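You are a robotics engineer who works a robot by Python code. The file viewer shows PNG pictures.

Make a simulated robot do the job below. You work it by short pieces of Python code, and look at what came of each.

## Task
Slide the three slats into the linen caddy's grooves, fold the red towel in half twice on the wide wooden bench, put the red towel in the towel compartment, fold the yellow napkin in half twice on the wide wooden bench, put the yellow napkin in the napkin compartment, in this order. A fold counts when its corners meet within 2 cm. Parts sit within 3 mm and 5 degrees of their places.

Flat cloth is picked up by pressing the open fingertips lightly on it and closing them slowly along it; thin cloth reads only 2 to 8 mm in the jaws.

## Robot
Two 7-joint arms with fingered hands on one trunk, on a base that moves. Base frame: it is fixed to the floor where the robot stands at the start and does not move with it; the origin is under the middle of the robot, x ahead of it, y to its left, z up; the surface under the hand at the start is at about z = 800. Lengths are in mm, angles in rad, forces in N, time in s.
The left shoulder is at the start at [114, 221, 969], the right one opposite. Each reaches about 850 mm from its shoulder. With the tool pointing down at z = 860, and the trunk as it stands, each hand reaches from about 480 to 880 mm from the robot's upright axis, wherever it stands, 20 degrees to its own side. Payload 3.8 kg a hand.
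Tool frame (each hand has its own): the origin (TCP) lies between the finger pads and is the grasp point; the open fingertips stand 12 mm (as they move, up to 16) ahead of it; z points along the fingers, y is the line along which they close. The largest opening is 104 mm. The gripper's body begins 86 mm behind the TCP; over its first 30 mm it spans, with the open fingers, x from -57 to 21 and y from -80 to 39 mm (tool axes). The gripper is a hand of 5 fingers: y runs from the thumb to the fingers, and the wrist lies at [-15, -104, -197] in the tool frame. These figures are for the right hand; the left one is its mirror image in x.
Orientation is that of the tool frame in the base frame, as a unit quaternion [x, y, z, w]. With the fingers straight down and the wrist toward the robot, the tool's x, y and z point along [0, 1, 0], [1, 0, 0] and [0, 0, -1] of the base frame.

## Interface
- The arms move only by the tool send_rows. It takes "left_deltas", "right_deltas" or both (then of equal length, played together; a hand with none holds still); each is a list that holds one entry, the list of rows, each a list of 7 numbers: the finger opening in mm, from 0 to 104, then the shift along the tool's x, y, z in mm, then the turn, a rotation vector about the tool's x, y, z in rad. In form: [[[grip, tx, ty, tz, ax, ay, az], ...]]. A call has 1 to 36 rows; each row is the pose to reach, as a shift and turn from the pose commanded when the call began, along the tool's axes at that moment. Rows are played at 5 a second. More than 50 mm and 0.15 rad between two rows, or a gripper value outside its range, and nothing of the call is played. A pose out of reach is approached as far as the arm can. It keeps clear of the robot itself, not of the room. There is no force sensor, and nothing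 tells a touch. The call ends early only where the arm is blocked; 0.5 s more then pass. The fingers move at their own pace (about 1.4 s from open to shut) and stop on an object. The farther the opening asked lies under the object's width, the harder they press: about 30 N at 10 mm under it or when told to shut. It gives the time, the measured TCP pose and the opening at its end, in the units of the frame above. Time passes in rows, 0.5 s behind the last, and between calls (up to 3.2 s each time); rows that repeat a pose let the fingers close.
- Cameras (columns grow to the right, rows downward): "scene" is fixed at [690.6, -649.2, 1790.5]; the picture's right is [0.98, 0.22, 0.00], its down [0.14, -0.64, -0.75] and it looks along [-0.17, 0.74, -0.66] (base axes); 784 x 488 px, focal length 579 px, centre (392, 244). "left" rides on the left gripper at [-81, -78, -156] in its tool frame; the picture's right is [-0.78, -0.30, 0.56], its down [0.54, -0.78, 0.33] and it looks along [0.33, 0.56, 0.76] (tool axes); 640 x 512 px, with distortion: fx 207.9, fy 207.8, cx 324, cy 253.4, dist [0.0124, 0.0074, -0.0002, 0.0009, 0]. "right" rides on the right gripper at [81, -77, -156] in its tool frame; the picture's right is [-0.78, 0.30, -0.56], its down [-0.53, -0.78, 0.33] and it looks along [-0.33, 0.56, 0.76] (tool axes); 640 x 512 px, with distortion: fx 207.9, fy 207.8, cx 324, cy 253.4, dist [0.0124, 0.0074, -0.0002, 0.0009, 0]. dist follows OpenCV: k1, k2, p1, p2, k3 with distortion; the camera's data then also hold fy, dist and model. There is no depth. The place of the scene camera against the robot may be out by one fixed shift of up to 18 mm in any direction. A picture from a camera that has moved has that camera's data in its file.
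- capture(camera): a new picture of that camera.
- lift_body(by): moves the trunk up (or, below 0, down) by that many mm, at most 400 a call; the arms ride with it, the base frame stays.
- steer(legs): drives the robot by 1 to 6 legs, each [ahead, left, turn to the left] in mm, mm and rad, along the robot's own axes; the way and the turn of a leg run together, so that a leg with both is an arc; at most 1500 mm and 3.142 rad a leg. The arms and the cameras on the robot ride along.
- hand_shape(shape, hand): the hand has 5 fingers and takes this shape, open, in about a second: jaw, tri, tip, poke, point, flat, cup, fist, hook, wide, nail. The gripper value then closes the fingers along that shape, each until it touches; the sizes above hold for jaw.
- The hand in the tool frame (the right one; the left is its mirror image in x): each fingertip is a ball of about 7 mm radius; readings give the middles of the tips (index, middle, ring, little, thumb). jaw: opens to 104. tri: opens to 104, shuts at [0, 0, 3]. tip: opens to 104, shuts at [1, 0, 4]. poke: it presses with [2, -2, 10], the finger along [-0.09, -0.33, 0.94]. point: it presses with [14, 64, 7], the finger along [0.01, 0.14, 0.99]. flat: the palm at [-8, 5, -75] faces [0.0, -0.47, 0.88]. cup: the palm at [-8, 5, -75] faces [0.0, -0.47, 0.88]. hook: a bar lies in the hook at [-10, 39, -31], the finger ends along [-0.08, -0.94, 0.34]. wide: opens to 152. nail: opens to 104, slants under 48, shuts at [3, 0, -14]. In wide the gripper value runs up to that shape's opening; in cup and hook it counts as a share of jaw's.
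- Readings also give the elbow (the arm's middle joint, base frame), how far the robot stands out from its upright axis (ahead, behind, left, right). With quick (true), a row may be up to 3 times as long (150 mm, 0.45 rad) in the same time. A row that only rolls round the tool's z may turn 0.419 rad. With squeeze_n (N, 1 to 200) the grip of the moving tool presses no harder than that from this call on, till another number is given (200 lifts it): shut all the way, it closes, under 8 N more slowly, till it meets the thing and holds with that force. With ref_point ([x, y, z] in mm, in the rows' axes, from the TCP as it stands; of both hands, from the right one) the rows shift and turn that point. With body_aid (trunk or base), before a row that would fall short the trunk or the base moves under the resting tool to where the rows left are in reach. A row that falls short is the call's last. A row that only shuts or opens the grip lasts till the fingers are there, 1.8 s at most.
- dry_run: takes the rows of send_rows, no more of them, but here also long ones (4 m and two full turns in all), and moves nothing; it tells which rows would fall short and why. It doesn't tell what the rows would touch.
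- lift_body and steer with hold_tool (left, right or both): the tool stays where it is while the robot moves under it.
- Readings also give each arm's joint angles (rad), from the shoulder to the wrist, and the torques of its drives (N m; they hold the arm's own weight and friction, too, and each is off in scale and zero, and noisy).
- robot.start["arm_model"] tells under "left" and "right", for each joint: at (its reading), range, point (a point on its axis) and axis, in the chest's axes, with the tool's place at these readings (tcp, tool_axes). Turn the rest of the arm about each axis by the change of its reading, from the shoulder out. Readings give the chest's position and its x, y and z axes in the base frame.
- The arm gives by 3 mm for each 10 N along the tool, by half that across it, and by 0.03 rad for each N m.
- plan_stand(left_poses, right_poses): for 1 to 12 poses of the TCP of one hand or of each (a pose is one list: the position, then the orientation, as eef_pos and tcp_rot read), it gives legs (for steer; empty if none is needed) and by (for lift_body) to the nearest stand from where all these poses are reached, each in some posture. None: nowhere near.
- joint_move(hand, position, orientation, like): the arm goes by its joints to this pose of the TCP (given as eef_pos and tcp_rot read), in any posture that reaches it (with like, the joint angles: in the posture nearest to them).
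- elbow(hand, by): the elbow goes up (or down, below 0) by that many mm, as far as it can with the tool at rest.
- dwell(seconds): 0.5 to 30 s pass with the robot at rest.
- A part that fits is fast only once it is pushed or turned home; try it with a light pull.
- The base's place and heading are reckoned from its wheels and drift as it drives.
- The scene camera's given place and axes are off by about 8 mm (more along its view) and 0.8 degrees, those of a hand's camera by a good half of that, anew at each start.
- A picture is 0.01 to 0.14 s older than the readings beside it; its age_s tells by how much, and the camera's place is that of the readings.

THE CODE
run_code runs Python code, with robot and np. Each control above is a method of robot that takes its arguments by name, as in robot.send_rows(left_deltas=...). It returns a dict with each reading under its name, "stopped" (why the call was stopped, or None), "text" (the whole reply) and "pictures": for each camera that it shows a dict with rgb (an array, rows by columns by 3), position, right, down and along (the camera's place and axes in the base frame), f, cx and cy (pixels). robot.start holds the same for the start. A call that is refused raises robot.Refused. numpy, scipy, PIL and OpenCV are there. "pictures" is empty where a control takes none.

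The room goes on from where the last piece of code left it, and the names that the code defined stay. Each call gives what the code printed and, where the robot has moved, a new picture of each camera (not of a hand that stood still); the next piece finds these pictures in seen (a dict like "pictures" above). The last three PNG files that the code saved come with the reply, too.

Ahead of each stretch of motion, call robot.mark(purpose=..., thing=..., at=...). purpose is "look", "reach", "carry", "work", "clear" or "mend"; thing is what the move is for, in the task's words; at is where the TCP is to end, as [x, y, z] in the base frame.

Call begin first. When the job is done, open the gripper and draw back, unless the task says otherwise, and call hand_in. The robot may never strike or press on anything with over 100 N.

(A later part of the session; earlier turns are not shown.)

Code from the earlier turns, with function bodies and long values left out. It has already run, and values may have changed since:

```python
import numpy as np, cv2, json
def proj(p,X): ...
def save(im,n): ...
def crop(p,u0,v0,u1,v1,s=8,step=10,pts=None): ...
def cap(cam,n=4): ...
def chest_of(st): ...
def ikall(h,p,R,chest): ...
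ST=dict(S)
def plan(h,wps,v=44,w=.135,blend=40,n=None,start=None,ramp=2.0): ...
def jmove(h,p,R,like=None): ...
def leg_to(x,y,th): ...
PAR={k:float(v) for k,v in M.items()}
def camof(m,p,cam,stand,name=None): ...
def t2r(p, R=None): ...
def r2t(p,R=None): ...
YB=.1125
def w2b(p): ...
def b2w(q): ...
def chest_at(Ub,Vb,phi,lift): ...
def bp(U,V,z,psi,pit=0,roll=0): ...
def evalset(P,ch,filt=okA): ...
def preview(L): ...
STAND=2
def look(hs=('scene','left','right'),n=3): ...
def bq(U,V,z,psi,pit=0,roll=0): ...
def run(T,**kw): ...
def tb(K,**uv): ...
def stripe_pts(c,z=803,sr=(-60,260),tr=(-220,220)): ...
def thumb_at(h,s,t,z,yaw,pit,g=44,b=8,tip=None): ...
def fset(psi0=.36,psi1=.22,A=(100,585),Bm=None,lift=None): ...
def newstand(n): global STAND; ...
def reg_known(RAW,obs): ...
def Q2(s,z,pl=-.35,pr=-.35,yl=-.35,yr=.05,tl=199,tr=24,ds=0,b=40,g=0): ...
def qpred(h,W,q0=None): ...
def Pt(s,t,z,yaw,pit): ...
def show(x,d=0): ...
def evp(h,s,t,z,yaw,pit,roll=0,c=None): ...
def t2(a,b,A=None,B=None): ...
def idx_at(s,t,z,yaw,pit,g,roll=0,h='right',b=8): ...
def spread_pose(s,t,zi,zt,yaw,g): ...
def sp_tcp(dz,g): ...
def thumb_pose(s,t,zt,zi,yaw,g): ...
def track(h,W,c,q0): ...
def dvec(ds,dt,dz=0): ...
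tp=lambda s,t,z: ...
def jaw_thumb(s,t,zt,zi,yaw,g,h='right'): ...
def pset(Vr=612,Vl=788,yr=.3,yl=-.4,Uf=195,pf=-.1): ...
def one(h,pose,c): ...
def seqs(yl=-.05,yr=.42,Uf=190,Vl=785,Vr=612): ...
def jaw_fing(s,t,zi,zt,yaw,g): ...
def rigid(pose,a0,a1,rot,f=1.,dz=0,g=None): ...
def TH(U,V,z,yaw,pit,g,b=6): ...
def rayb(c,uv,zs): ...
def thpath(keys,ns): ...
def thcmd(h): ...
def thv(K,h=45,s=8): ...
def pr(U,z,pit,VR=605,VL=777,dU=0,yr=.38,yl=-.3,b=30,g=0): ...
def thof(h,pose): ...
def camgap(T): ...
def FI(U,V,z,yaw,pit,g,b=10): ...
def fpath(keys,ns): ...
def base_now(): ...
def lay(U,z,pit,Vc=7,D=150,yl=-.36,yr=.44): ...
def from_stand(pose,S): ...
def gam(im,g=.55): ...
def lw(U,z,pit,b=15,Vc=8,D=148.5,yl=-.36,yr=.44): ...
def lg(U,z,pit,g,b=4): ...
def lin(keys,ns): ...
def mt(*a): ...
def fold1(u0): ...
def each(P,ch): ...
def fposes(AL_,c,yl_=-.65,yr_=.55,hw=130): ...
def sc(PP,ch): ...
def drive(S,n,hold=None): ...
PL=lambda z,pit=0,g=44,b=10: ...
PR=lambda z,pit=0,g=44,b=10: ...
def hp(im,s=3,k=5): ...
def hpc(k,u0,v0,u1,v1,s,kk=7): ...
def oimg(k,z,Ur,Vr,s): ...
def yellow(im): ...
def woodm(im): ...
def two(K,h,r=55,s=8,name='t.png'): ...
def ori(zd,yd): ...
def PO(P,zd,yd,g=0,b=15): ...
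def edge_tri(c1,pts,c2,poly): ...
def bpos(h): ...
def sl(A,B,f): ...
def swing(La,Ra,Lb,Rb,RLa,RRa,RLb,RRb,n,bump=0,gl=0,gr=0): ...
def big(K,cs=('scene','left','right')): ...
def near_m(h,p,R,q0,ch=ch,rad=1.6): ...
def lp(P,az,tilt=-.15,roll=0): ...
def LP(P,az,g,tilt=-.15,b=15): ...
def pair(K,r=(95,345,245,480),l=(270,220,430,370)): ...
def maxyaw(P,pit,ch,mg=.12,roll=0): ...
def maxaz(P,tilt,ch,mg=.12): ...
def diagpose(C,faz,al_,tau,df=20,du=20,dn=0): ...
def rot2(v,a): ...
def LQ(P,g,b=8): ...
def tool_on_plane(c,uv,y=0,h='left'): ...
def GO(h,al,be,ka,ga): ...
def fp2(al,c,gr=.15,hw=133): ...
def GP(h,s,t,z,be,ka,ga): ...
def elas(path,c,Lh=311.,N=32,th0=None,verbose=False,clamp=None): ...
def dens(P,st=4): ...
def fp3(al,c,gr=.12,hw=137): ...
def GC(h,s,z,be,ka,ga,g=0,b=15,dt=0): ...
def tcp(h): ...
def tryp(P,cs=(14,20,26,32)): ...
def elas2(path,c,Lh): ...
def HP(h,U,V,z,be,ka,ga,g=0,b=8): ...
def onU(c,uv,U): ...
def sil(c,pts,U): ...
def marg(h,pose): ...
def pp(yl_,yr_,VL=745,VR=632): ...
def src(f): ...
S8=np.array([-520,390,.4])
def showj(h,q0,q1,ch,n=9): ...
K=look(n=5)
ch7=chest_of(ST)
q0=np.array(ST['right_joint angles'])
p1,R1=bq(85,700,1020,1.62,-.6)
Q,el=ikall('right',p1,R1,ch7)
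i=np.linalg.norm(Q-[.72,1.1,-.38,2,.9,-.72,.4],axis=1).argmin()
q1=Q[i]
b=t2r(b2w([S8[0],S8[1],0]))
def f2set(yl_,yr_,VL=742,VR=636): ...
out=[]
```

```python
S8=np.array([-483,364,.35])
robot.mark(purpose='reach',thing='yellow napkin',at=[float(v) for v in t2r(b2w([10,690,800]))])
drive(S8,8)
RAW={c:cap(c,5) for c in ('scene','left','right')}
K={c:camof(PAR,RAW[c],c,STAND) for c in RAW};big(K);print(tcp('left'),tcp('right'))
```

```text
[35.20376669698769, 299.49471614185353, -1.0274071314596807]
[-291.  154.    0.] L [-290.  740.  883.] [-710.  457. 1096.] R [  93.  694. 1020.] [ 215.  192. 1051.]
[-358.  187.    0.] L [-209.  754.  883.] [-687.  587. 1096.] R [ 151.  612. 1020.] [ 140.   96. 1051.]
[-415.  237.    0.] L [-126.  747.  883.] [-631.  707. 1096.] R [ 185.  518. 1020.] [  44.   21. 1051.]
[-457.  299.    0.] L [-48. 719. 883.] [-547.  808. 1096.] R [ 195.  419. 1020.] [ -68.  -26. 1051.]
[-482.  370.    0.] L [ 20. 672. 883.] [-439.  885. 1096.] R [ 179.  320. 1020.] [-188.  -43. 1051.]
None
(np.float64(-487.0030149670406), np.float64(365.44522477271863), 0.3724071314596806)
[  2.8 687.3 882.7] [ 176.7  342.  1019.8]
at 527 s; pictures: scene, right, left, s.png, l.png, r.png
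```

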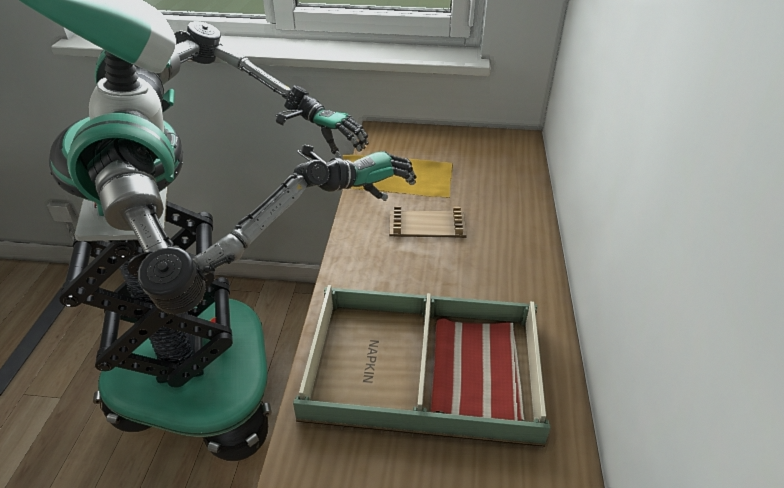

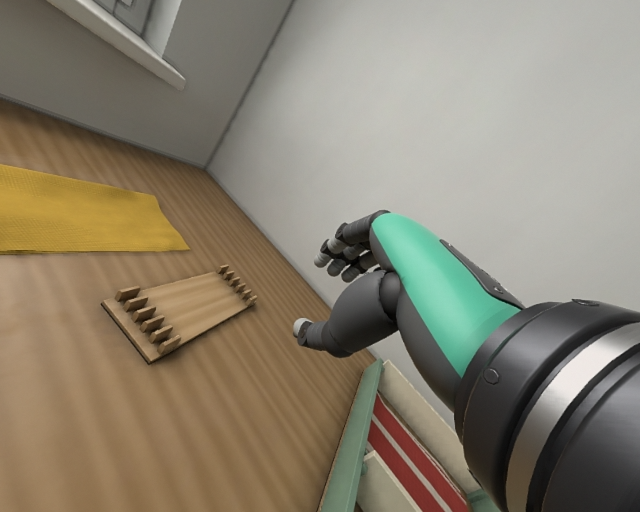

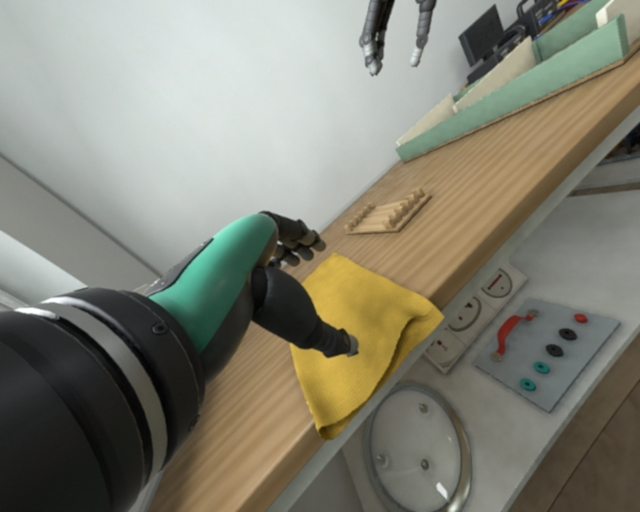

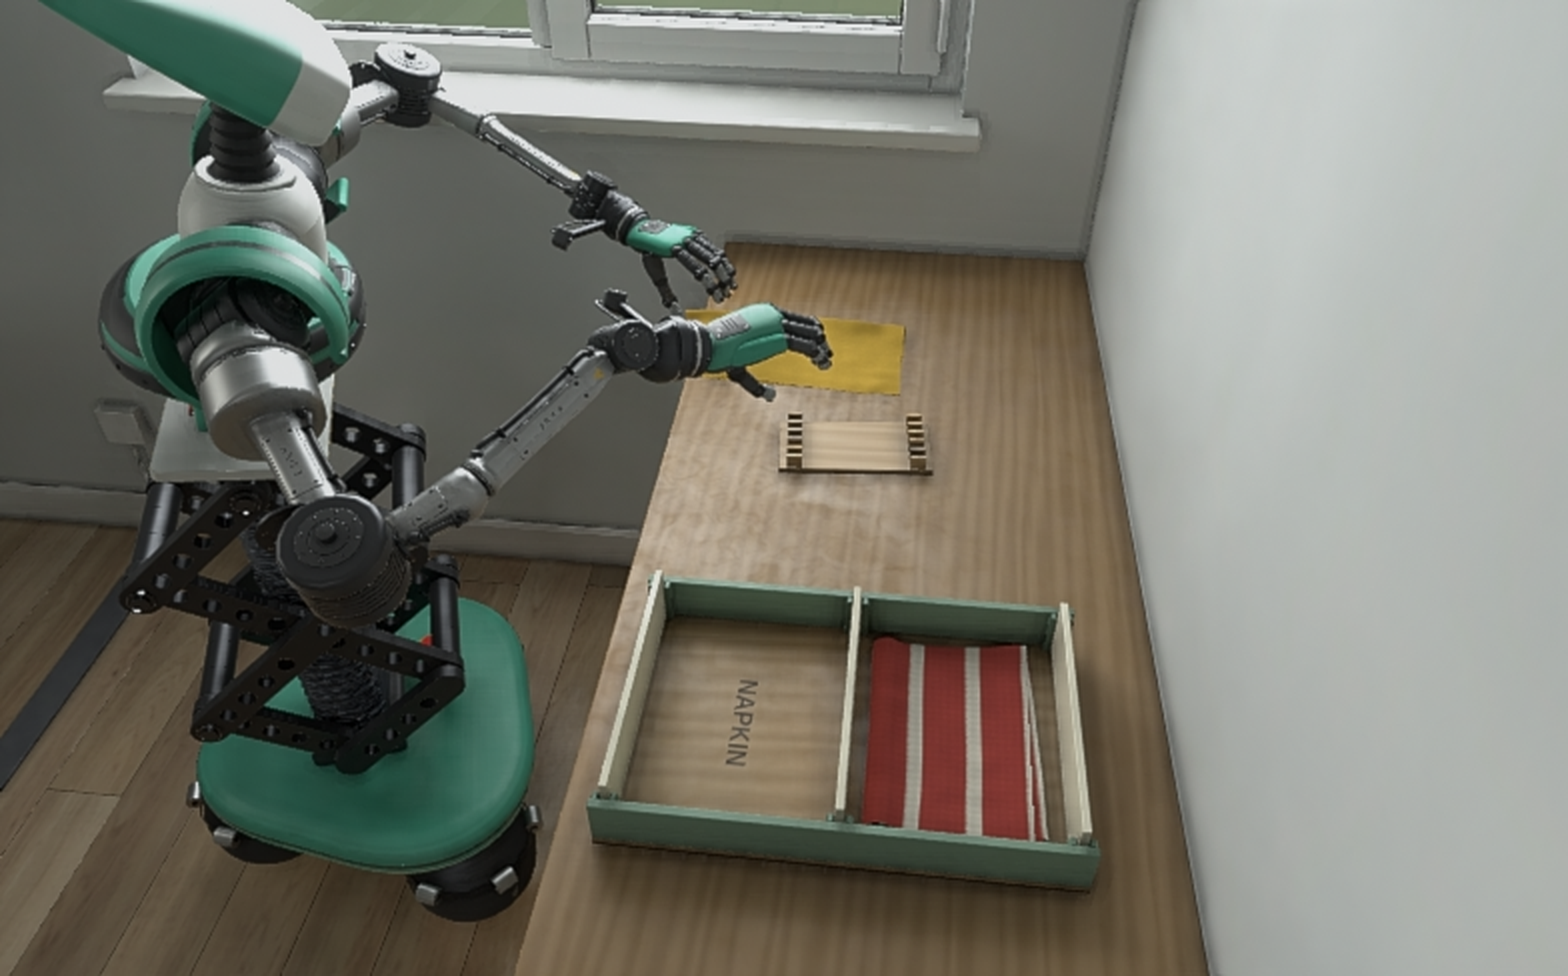

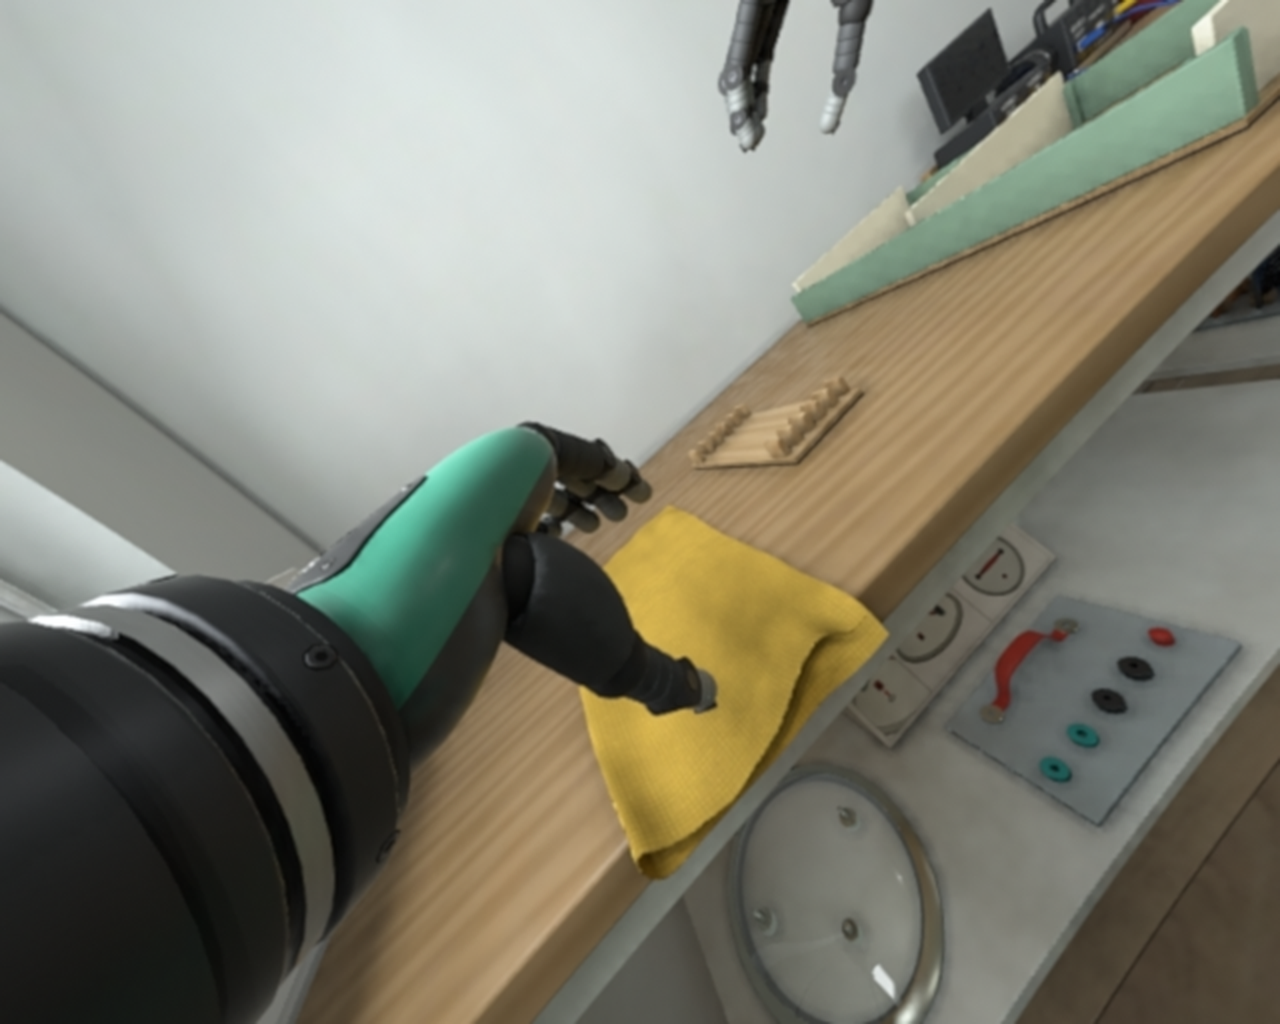

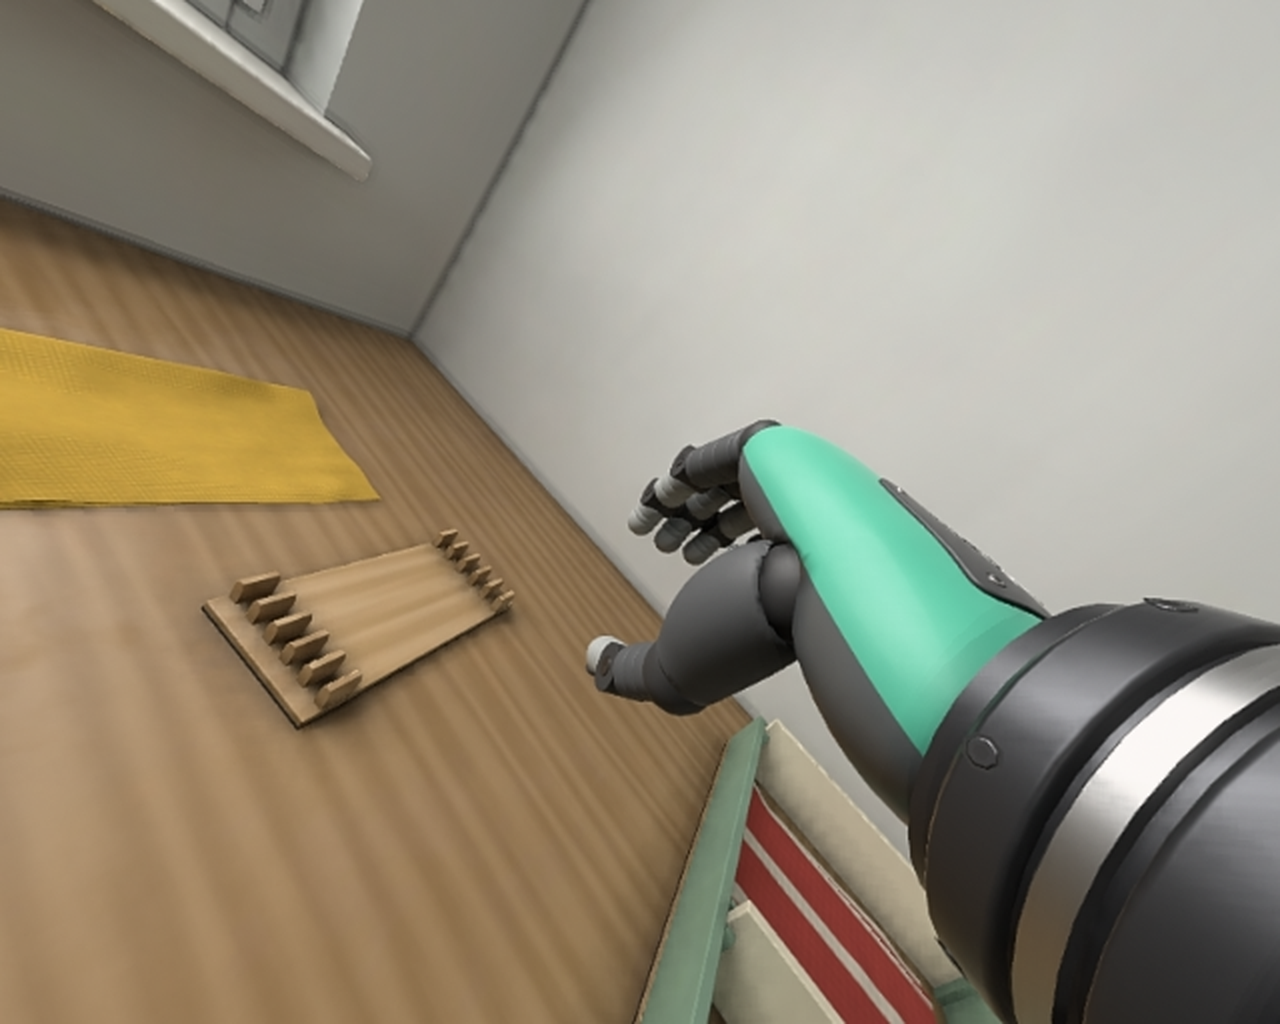

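```python
RK=dict(nl=(151.7,415.8,806),nr=(350.5,432.8,806),fl=(143.3,514.2,806),fr=(341.6,530.6,806))
pts=np.array([b2w(v) for v in RK.values()])
save(crop(K['right'],90,255,270,375,s=7,pts=proj(K['right'],pts)),'a.png')
save(crop(K['left'],335,180,445,245,s=10,pts=proj(K['left'],pts)),'b.png')
save(crop(K['left'],380,280,455,380,s=10),'c.png')
print(proj(K['right'],pts).round(1),proj(K['left'],pts).round(1))
```

```text
[[153.4 369.4]
 [260.  306.9]
 [106.6 307.3]
 [229.9 273.4]] [[434.8 189.3]
 [373.7 204.7]
 [401.1 224.6]
 [349.7 228.3]]
at 527 s; pictures: a.png, b.png, c.png
```

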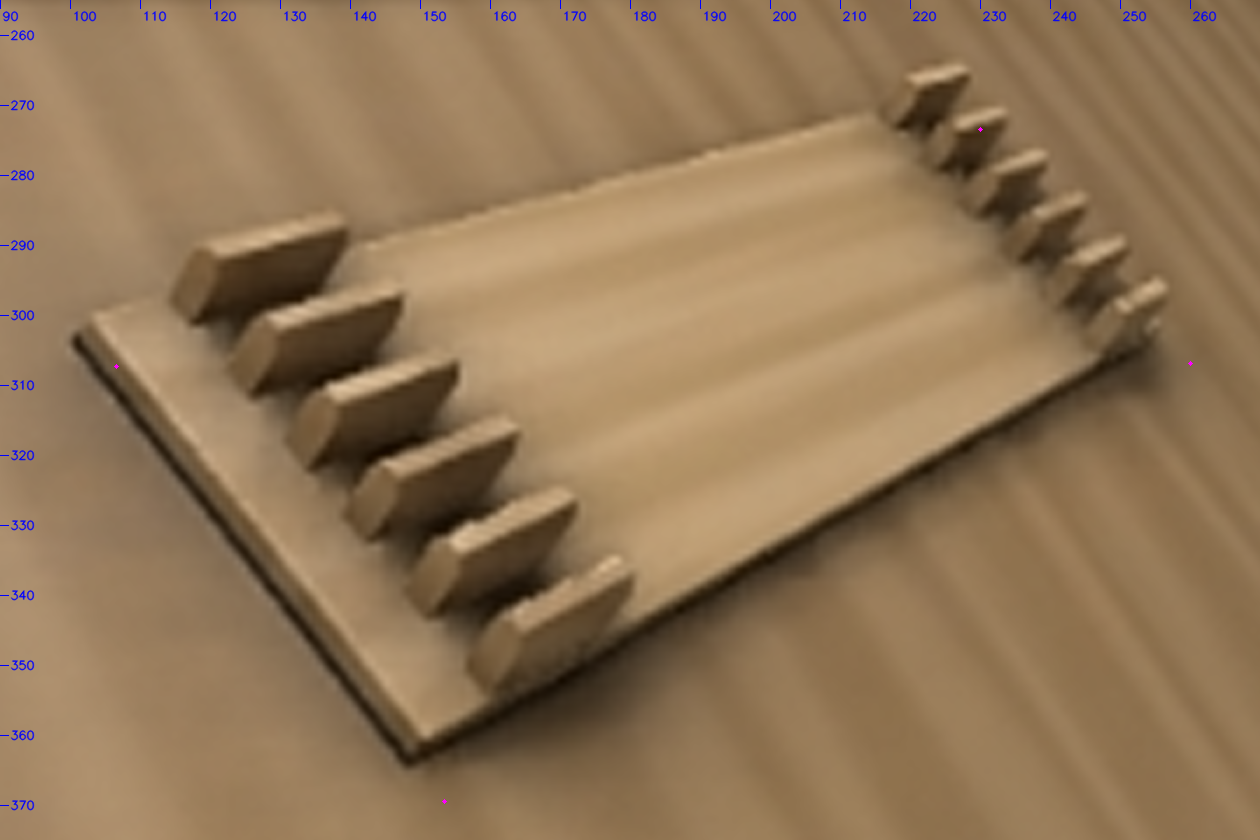

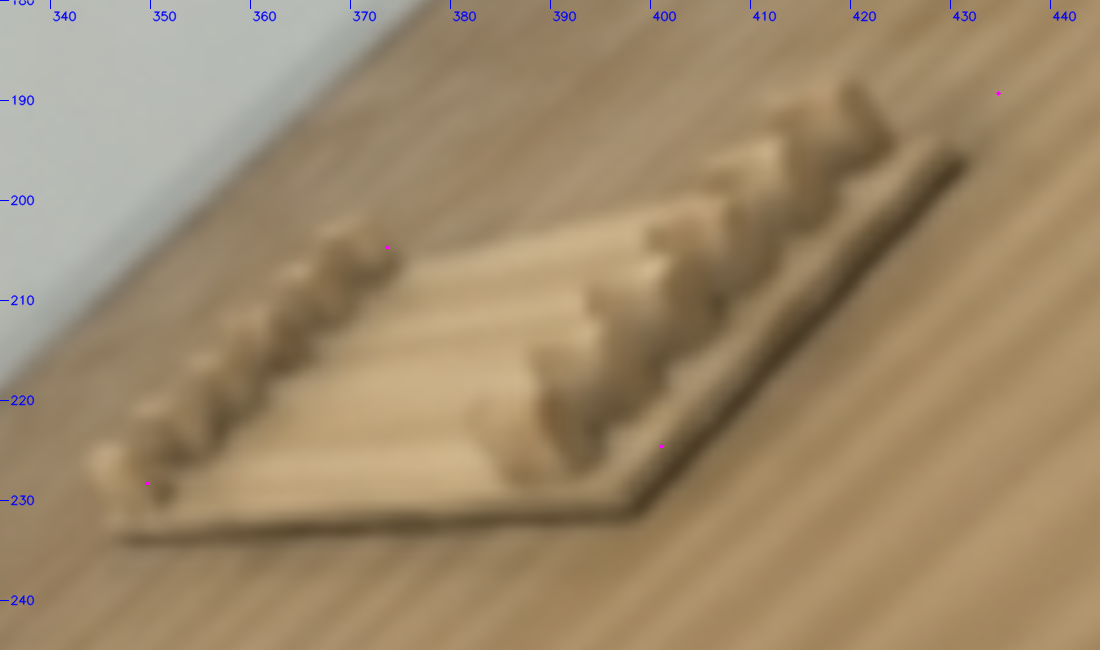

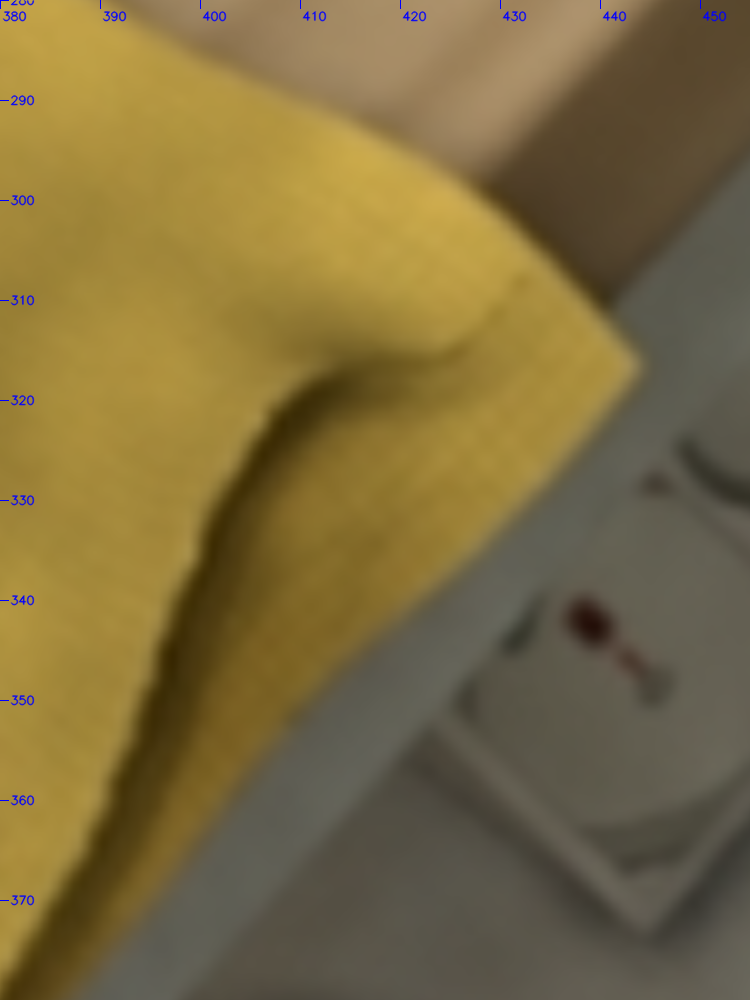

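```python
obs=[(b2w(RK['nl']),'right',(150.6,360.6)),(b2w(RK['fl']),'right',(103,300.2)),(b2w(RK['nr']),'right',(256.6,301.3)),(b2w(RK['nl']),'left',(429.3,193.6)),(b2w(RK['fl']),'left',(397.3,229.6)),(b2w(RK['fr']),'left',(345.7,232.6))]
reg_known(RAW,obs);K={c:camof(PAR,RAW[c],c,STAND) for c in RAW};print(base_now(),tcp('left'),tcp('right'))
save(crop(K['right'],0,215,200,265,s=7),'a.png')
save(crop(K['left'],290,240,455,450,s=5,pts=proj(K['left'],np.array([b2w([-3,v,799.5]) for v in range(400,900,20)]))),'b.png')
print('far hem',tb(K,right=(190.5,249.5),left=(335,252.5),scene=(449.6,197)))
print('bottom corner',rayb('left',(444.3,316.7),[785,790,795]));print('top corner',rayb('left',(433.5,306.5),[795,800,805]))
```

```text
drift [-0.27 -5.77  0.02] [-3.15 -6.53  0.  ] res [ 0.1 -0.3 -0.2  0.1 -0.3 -0.1  0.5 -0.1 -0.8 -0.7  0.  -0.6]
(np.float64(-489.94931068408334), np.float64(365.01902854014537), 0.35509128215212393) [  5.4 678.3 882.7] [ 173.2  330.1 1019.8]
far hem (array([302.4, 597.4, 800.7]), [[0.1, 0.3], [-1.0, -0.2], [-0.4, 0.6]])
bottom corner [[-22.0, 615.0, 785.0], [-26.0, 617.0, 790.0], [-31.0, 619.0, 795.0]]
top corner [[-14.0, 614.0, 795.0], [-19.0, 617.0, 800.0], [-24.0, 619.0, 805.0]]
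at 527 s; pictures: a.png, b.png
```

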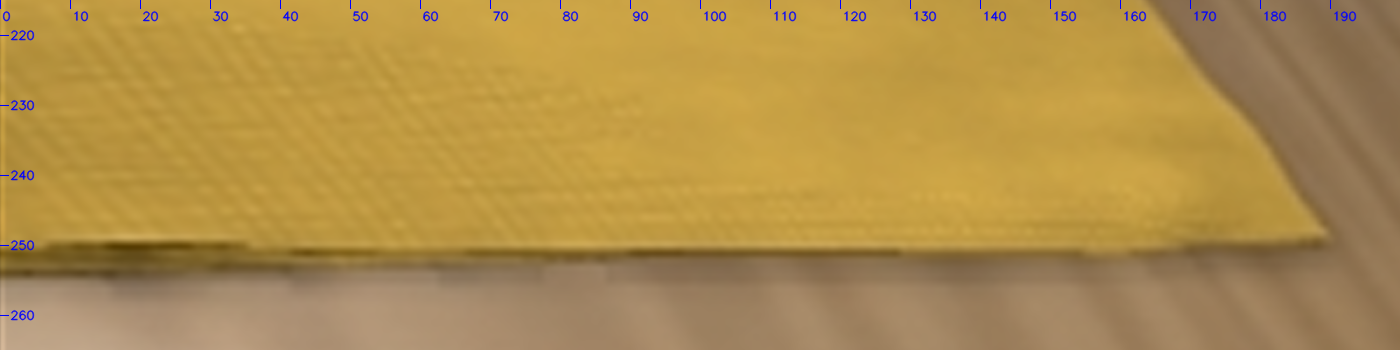

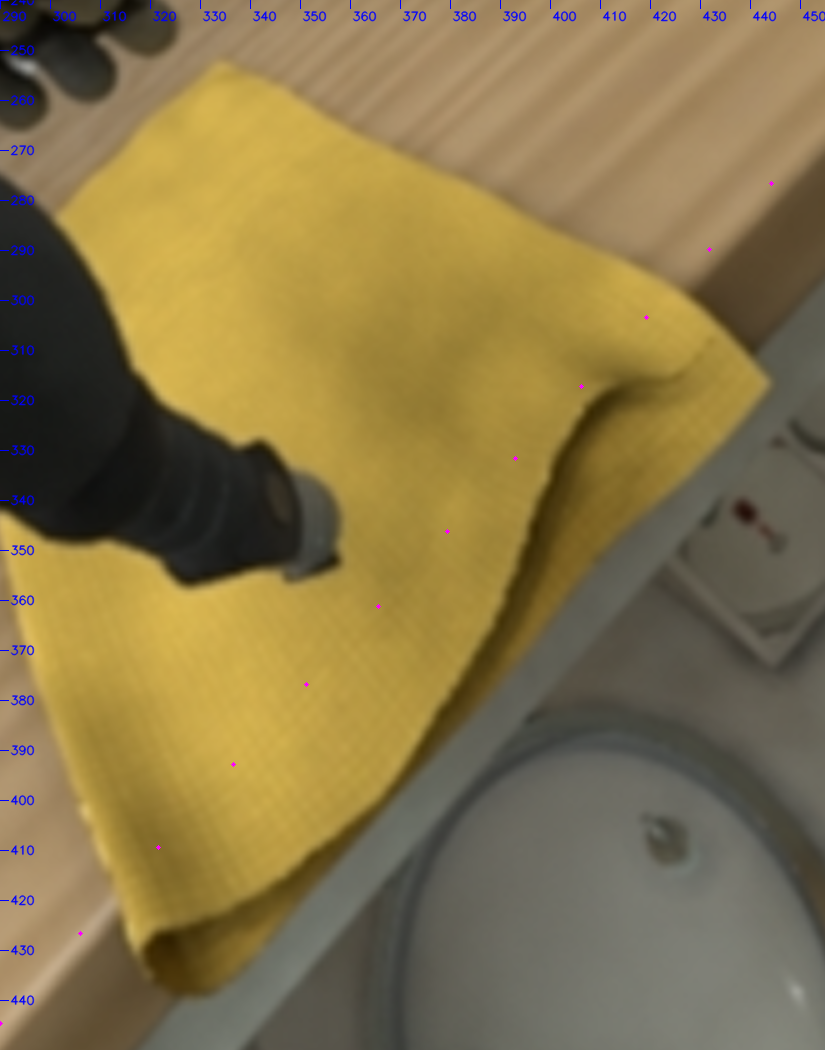

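```python
ch8=chest_of(ST);ql=np.array(ST['left_joint angles']);qr=np.array(ST['right_joint angles'])
YL,YR=-.35,.55
PL0=TH(-62,748,800,YL,-.62,86)
PR0=TH(-62,640,815,YR,-.85,40)
TL=plan('left',[TH(-55,725,850,-.4,-.62,86,b=25),PL0],v=30)
TR=plan('right',[(*bq(0,520,930,.58,-.7),44,60),PR0],v=42)
for q,e in qpred('left',TL,ql): print('L',q,e)
for q,e in qpred('right',TR,qr): print('R',q,e)
for h,P in (('left',PL0),('right',PR0)):
    Q,el=ikall(h,P[0],P[1],ch8)
    for i in range(0,len(Q),max(1,len(Q)//14)): print(h,Q[i].round(2),w2b(r2t(el[i])).round())
print(camgap(dict(left=[PL0],right=[PR0])),camgap(dict(left=[PL0],right=[TH(0,635,812,YR,-.85,0)])))
```

```text
L [ 1.54  1.14 -1.77  1.85  0.18  0.09  1.18] [-464.  881. 1094.]
L [ 1.53  1.19 -1.77  1.88  0.34  0.07  1.01] [-479.  883. 1095.]
L [ 1.42  1.24 -1.67  1.9   0.48  0.05  0.84] [-496.  883. 1087.]
L [ 1.21  1.24 -1.48  1.87  0.27  0.06  0.99] [-503.  880. 1068.]
L [ 1.05  1.22 -1.34  1.84  0.1   0.07  1.11] [-508.  877. 1053.]
L [ 1.    1.22 -1.29  1.83  0.05  0.07  1.15] [-510.  876. 1048.]
R [ 0.75  1.19 -0.48  2.06  0.73 -0.71  0.62] [-183.  -40. 1041.]
R [ 0.73  1.16 -0.51  2.12  0.6  -0.74  0.74] [-182.  -36. 1032.]
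R [ 0.68  1.08 -0.52  2.2   0.43 -0.82  0.82] [-181.  -23. 1009.]
R [ 0.66  0.99 -0.57  2.26  0.28 -0.9   0.88] [-179.   -7.  987.]
R [ 0.64  0.9  -0.65  2.29  0.12 -0.97  0.93] [-179.   13.  965.]
R [ 0.62  0.79 -0.73  2.31 -0.03 -1.04  0.95] [-181.   37.  942.]
R [ 0.59  0.67 -0.8   2.31 -0.19 -1.09  0.95] [-190.   64.  917.]
R [ 0.53  0.54 -0.85  2.26 -0.35 -1.09  0.94] [-208.   94.  890.]
R [ 0.51  0.44 -0.94  2.18 -0.52 -1.08  1.  ] [-220.  119.  876.]
R [ 0.47  0.33 -0.98  2.06 -0.69 -1.03  1.05] [-240.  146.  861.]
R [ 0.47  0.25 -1.06  1.93 -0.85 -1.01  1.17] [-247.  170.  857.]
R [ 0.47  0.18 -1.09  1.81 -0.96 -0.99  1.25] [-255.  190.  853.]
R [ 0.47  0.15 -1.1   1.77 -1.   -0.98  1.28] [-258.  196.  853.]
left [-1.13  2.09  0.62  1.83  1.57  0.41 -0.04] [-448.  879. 1148.]
left [-0.93  2.35  0.26  1.83  1.76  0.67  0.01] [-395.  852. 1200.]
left [ 2.   -0.38  2.51  1.83  2.55  1.59  0.64] [-223.  600. 1179.]
left [ 0.36 -0.21  0.46  1.83 -2.27  1.37  2.  ] [-417.  576.  851.]
left [ 0.26  0.06  0.26  1.83 -2.09  1.15  2.16] [-467.  636.  841.]
left [ 0.21  0.34  0.07  1.83 -1.92  0.92  2.28] [-506.  702.  855.]
left [ 0.22  0.63 -0.13  1.83 -1.76  0.67  2.38] [-530.  767.  892.]
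left [ 0.32  0.91 -0.39  1.83 -1.57  0.41  2.43] [-536.  823.  947.]
left [ 0.66  1.15 -0.88  1.83 -1.13  0.15  2.22] [-523.  863. 1013.]
left [ 1.43  1.22 -1.79  1.83  1.16  0.16  0.15] [-492.  882. 1083.]
left [ 2.01  1.06 -2.52  1.83  1.57  0.41 -0.04] [-448.  879. 1148.]
left [ 0.4  -0.28  0.52  1.83  0.82 -1.42 -1.19] [-403.  563.  857.]
left [ 0.28 -0.01  0.31  1.83  1.01 -1.21 -1.02] [-455.  620.  841.]
left [ 0.22  0.27  0.12  1.83  1.18 -0.98 -0.89] [-498.  685.  850.]
left [ 0.21  0.56 -0.07  1.83  1.34 -0.73 -0.78] [-526.  751.  881.]
left [ 0.29  0.85 -0.31  1.83  1.52 -0.47 -0.72] [-537.  810.  932.]
left [ 0.54  1.1  -0.72  1.83  1.83 -0.21 -0.8 ] [-528.  855.  996.]
left [ 1.43  1.22 -1.79  1.83 -1.99 -0.16 -2.99] [-492.  882. 1083.]
right [ 2.02 -0.37 -2.56  1.77 -2.82  1.55 -0.46] [-155.  383. 1179.]
right [ 1.32  0.21 -1.91  1.77  2.69  1.5  -1.27] [-101.  238. 1001.]
right [ 1.03  0.27 -1.64  1.77  2.48  1.36 -1.49] [-136.  209.  939.]
right [ 0.74  0.25 -1.36  1.77  2.3   1.19 -1.69] [-191.  195.  888.]
right [ 0.47  0.15 -1.1   1.77  2.14  0.98 -1.86] [-258.  196.  853.]
right [ 0.23 -0.01 -0.88  1.77  2.01  0.76 -2.02] [-331.  214.  838.]
right [ 0.03 -0.21 -0.7   1.77  1.89  0.52 -2.18] [-400.  246.  845.]
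right [ 2.02 -0.37 -2.56  1.77  0.33 -1.55  2.68] [-155.  383. 1179.]
right [ 1.84 -0.15 -2.4   1.77  0.09 -1.6   2.43] [-112.  337. 1137.]
right [ 1.63  0.04 -2.21  1.77 -0.16 -1.59  2.17] [ -91.  290. 1080.]
right [ 1.38  0.18 -1.98  1.77 -0.4  -1.52  1.93] [ -96.  248. 1017.]
right [ 1.1   0.26 -1.71  1.77 -0.61 -1.4   1.7 ] [-125.  215.  954.]
right [ 0.81  0.26 -1.43  1.77 -0.8  -1.23  1.5 ] [-175.  197.  899.]
right [ 0.53  0.18 -1.16  1.77 -0.96 -1.04  1.32] [-241.  194.  860.]
right [ 0.29  0.04 -0.93  1.77 -1.1  -0.82  1.16] [-313.  208.  839.]
right [ 0.08 -0.15 -0.74  1.77 -1.22 -0.58  1.  ] [-384.  237.  841.]
right [-0.1  -0.38 -0.58  1.77 -1.3  -0.34  0.83] [-445.  277.  865.]
94.77173039234594 106.36940688859124
at 527 s; pictures: none, as the robot has not moved
```

```python
robot.mark(purpose='reach',thing='yellow napkin',at=[float(v) for v in PR0[0]])
TL=plan('left',[TH(-58,728,850,-.4,-.62,86,b=25),PL0],n=10)
print(camgap(dict(left=TL+[TL[-1]]*5,right=TR)))
print(run(dict(left=TL,right=TR)))
K=look(n=5);big(K)
```

```text
94.77173039234589
left pos [231.1 767.3 831.5] err [-0.1 -2.  -0.1] rot err [-0.001, -0.001, -0.001] grip 86.5 q [1.066, 1.225, -1.37, 1.834, 0.356, 0.073, 0.859] elbow [-267.9, 858.1, 1055.1]
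right pos [217.2 681.4 837. ] err [ 0.   0.3 -0.4] rot err [0.0, 0.002, -0.0] grip 39.6 q [0.513, 0.169, -1.143, 1.77, -0.97, -1.021, 1.307] elbow [69.2, 213.6, 857.1]
chest [-174.2, 360.7, 1134.1] bow 0.164 base [-191.2, 351.7, 0.463] t 530.4
True
at 530 s; pictures: scene, right, left, s.png, l.png, r.png
```

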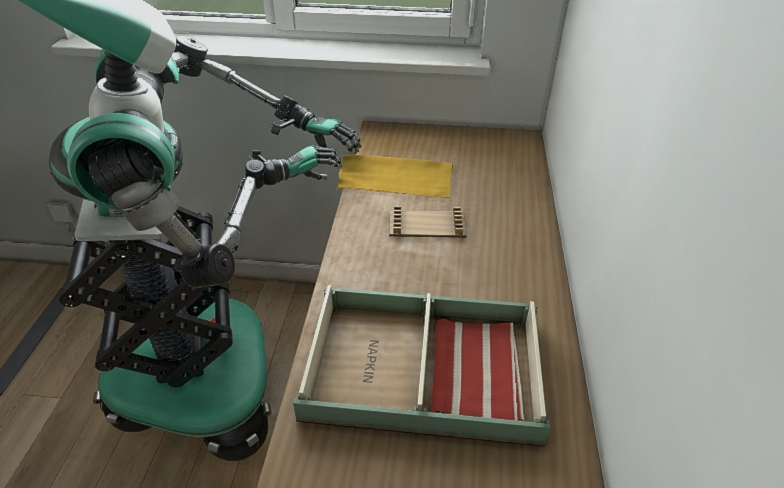

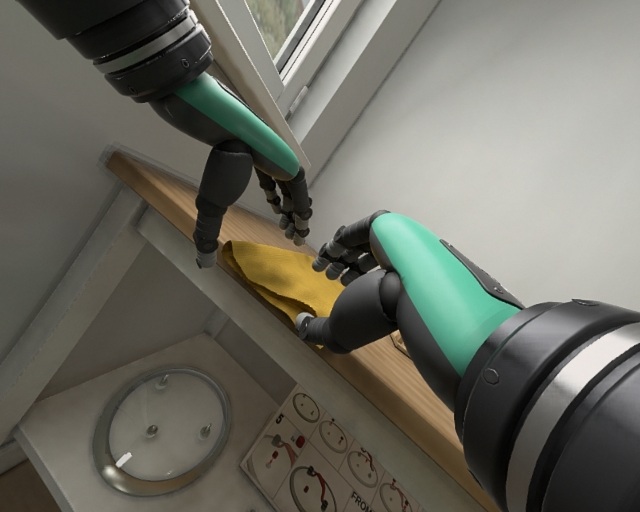

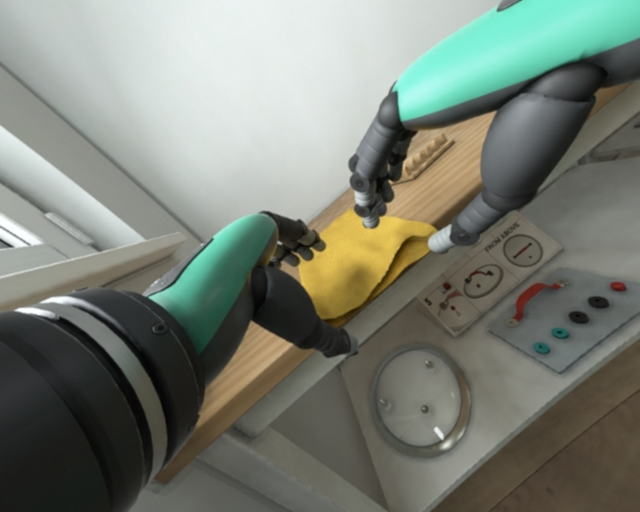

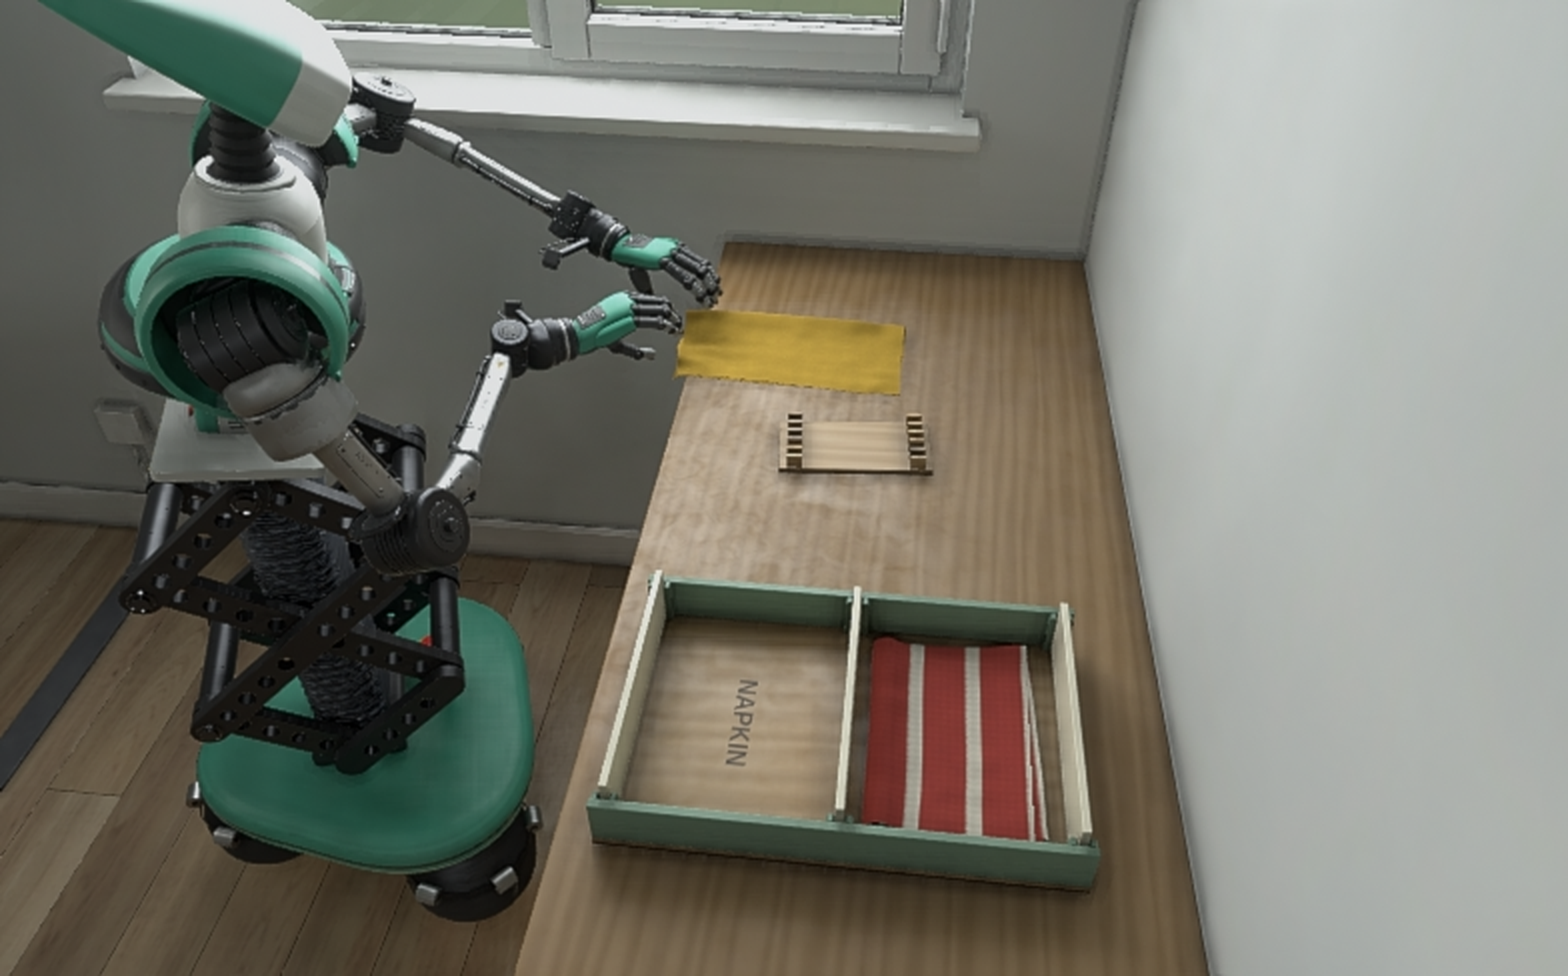

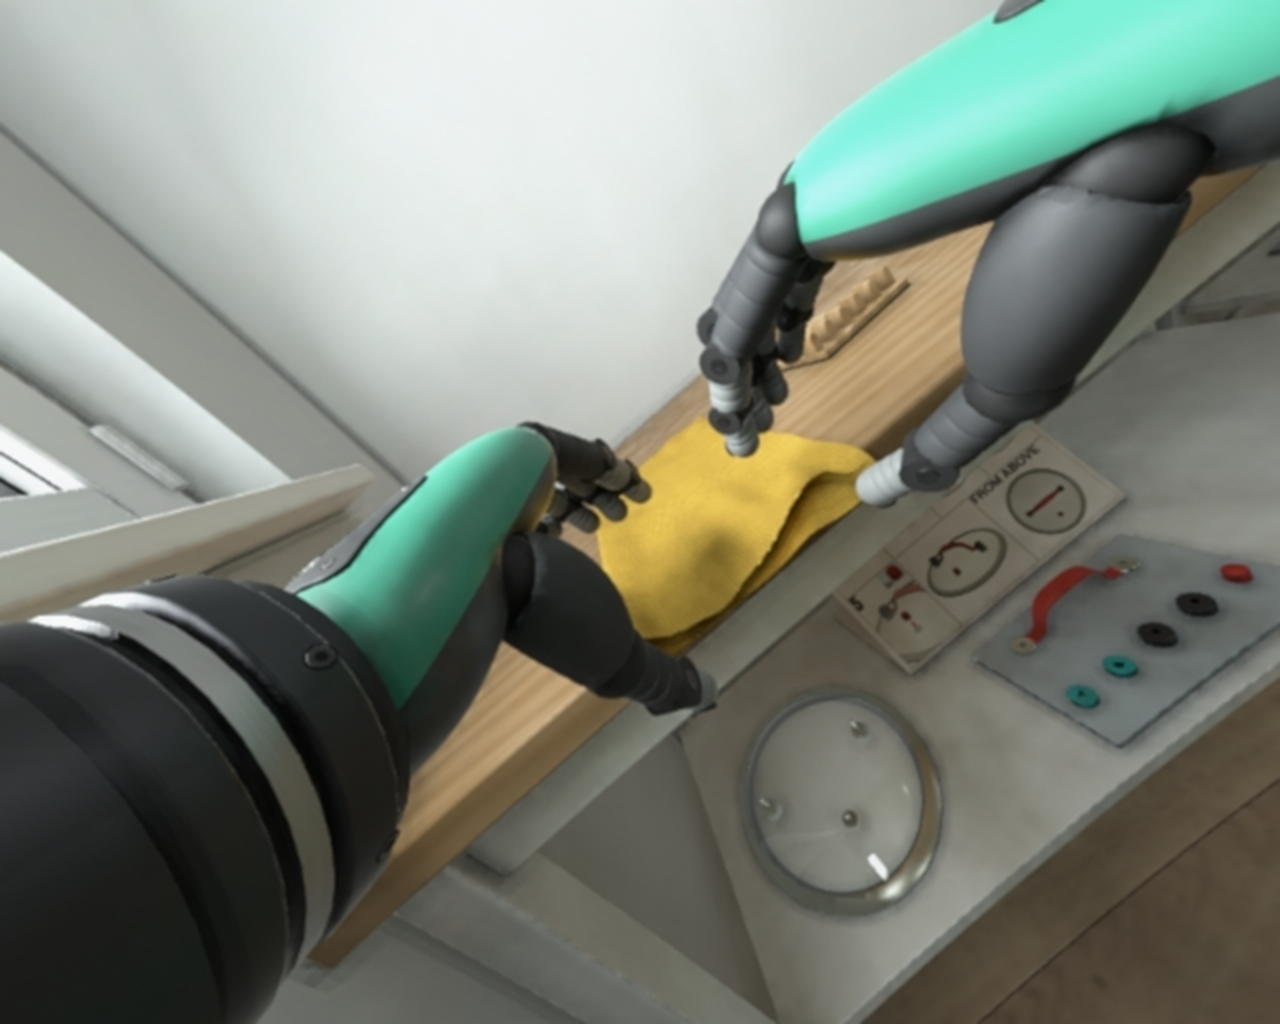

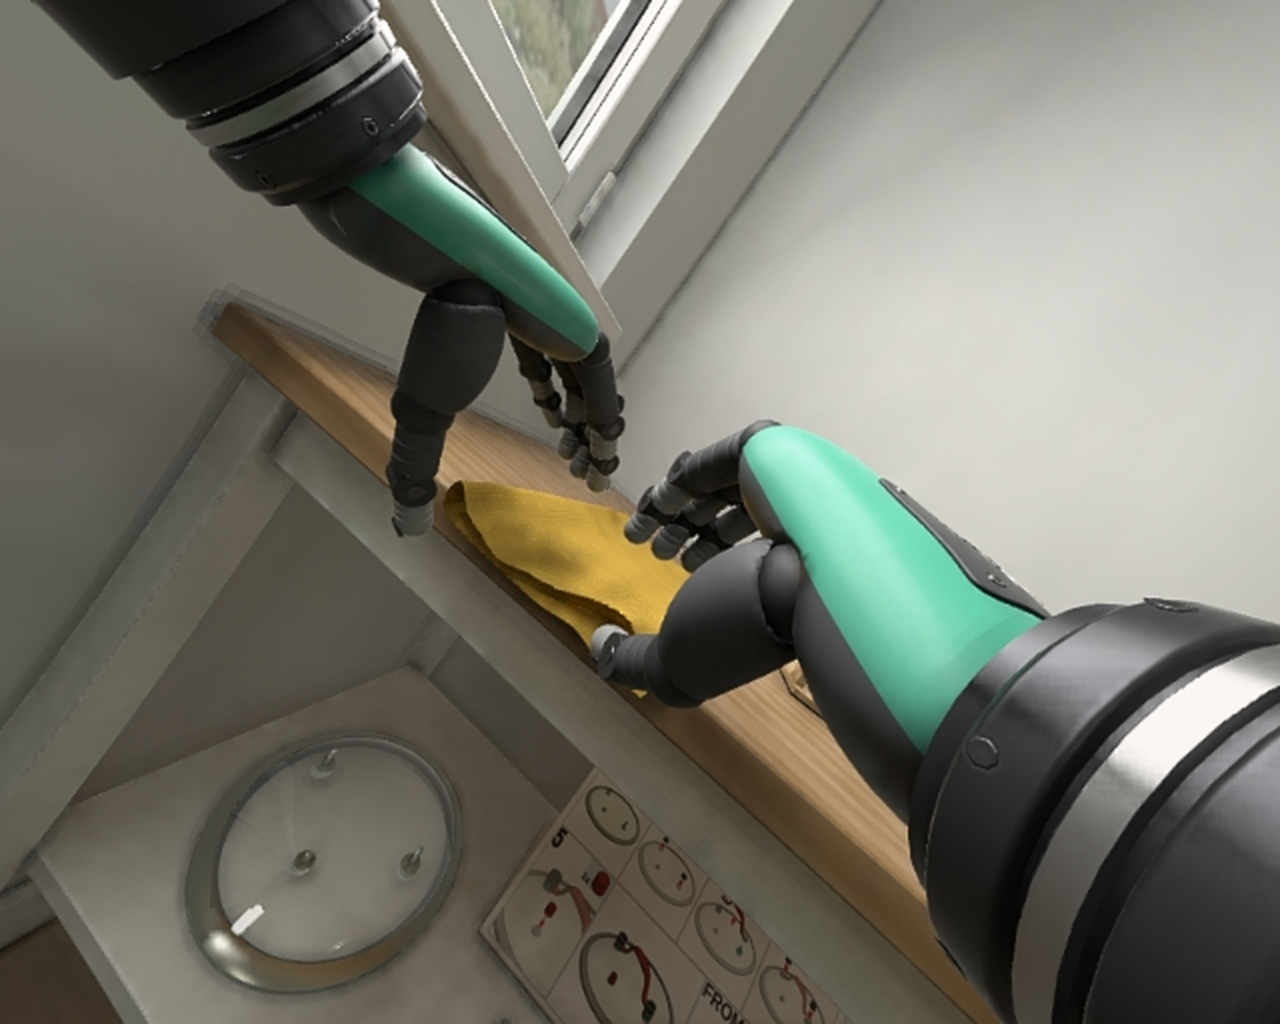

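```python
save(crop(K['right'],215,232,335,355,s=8),'a.png');save(crop(K['left'],315,205,450,335,s=8),'b.png')
Kprev=camof(PAR,RAW['left'],'left',STAND);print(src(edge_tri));print(w2b(K['left']['position']),w2b(K['right']['position']),w2b(Kprev['position']))
```

```text
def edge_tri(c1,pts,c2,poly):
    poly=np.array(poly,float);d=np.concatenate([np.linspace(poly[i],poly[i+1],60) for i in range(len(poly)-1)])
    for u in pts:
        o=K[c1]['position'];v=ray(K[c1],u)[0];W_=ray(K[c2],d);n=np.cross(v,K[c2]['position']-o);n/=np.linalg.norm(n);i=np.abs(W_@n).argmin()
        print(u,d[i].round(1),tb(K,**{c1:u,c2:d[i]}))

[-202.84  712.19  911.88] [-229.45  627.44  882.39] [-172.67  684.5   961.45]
at 530 s; pictures: a.png, b.png
```

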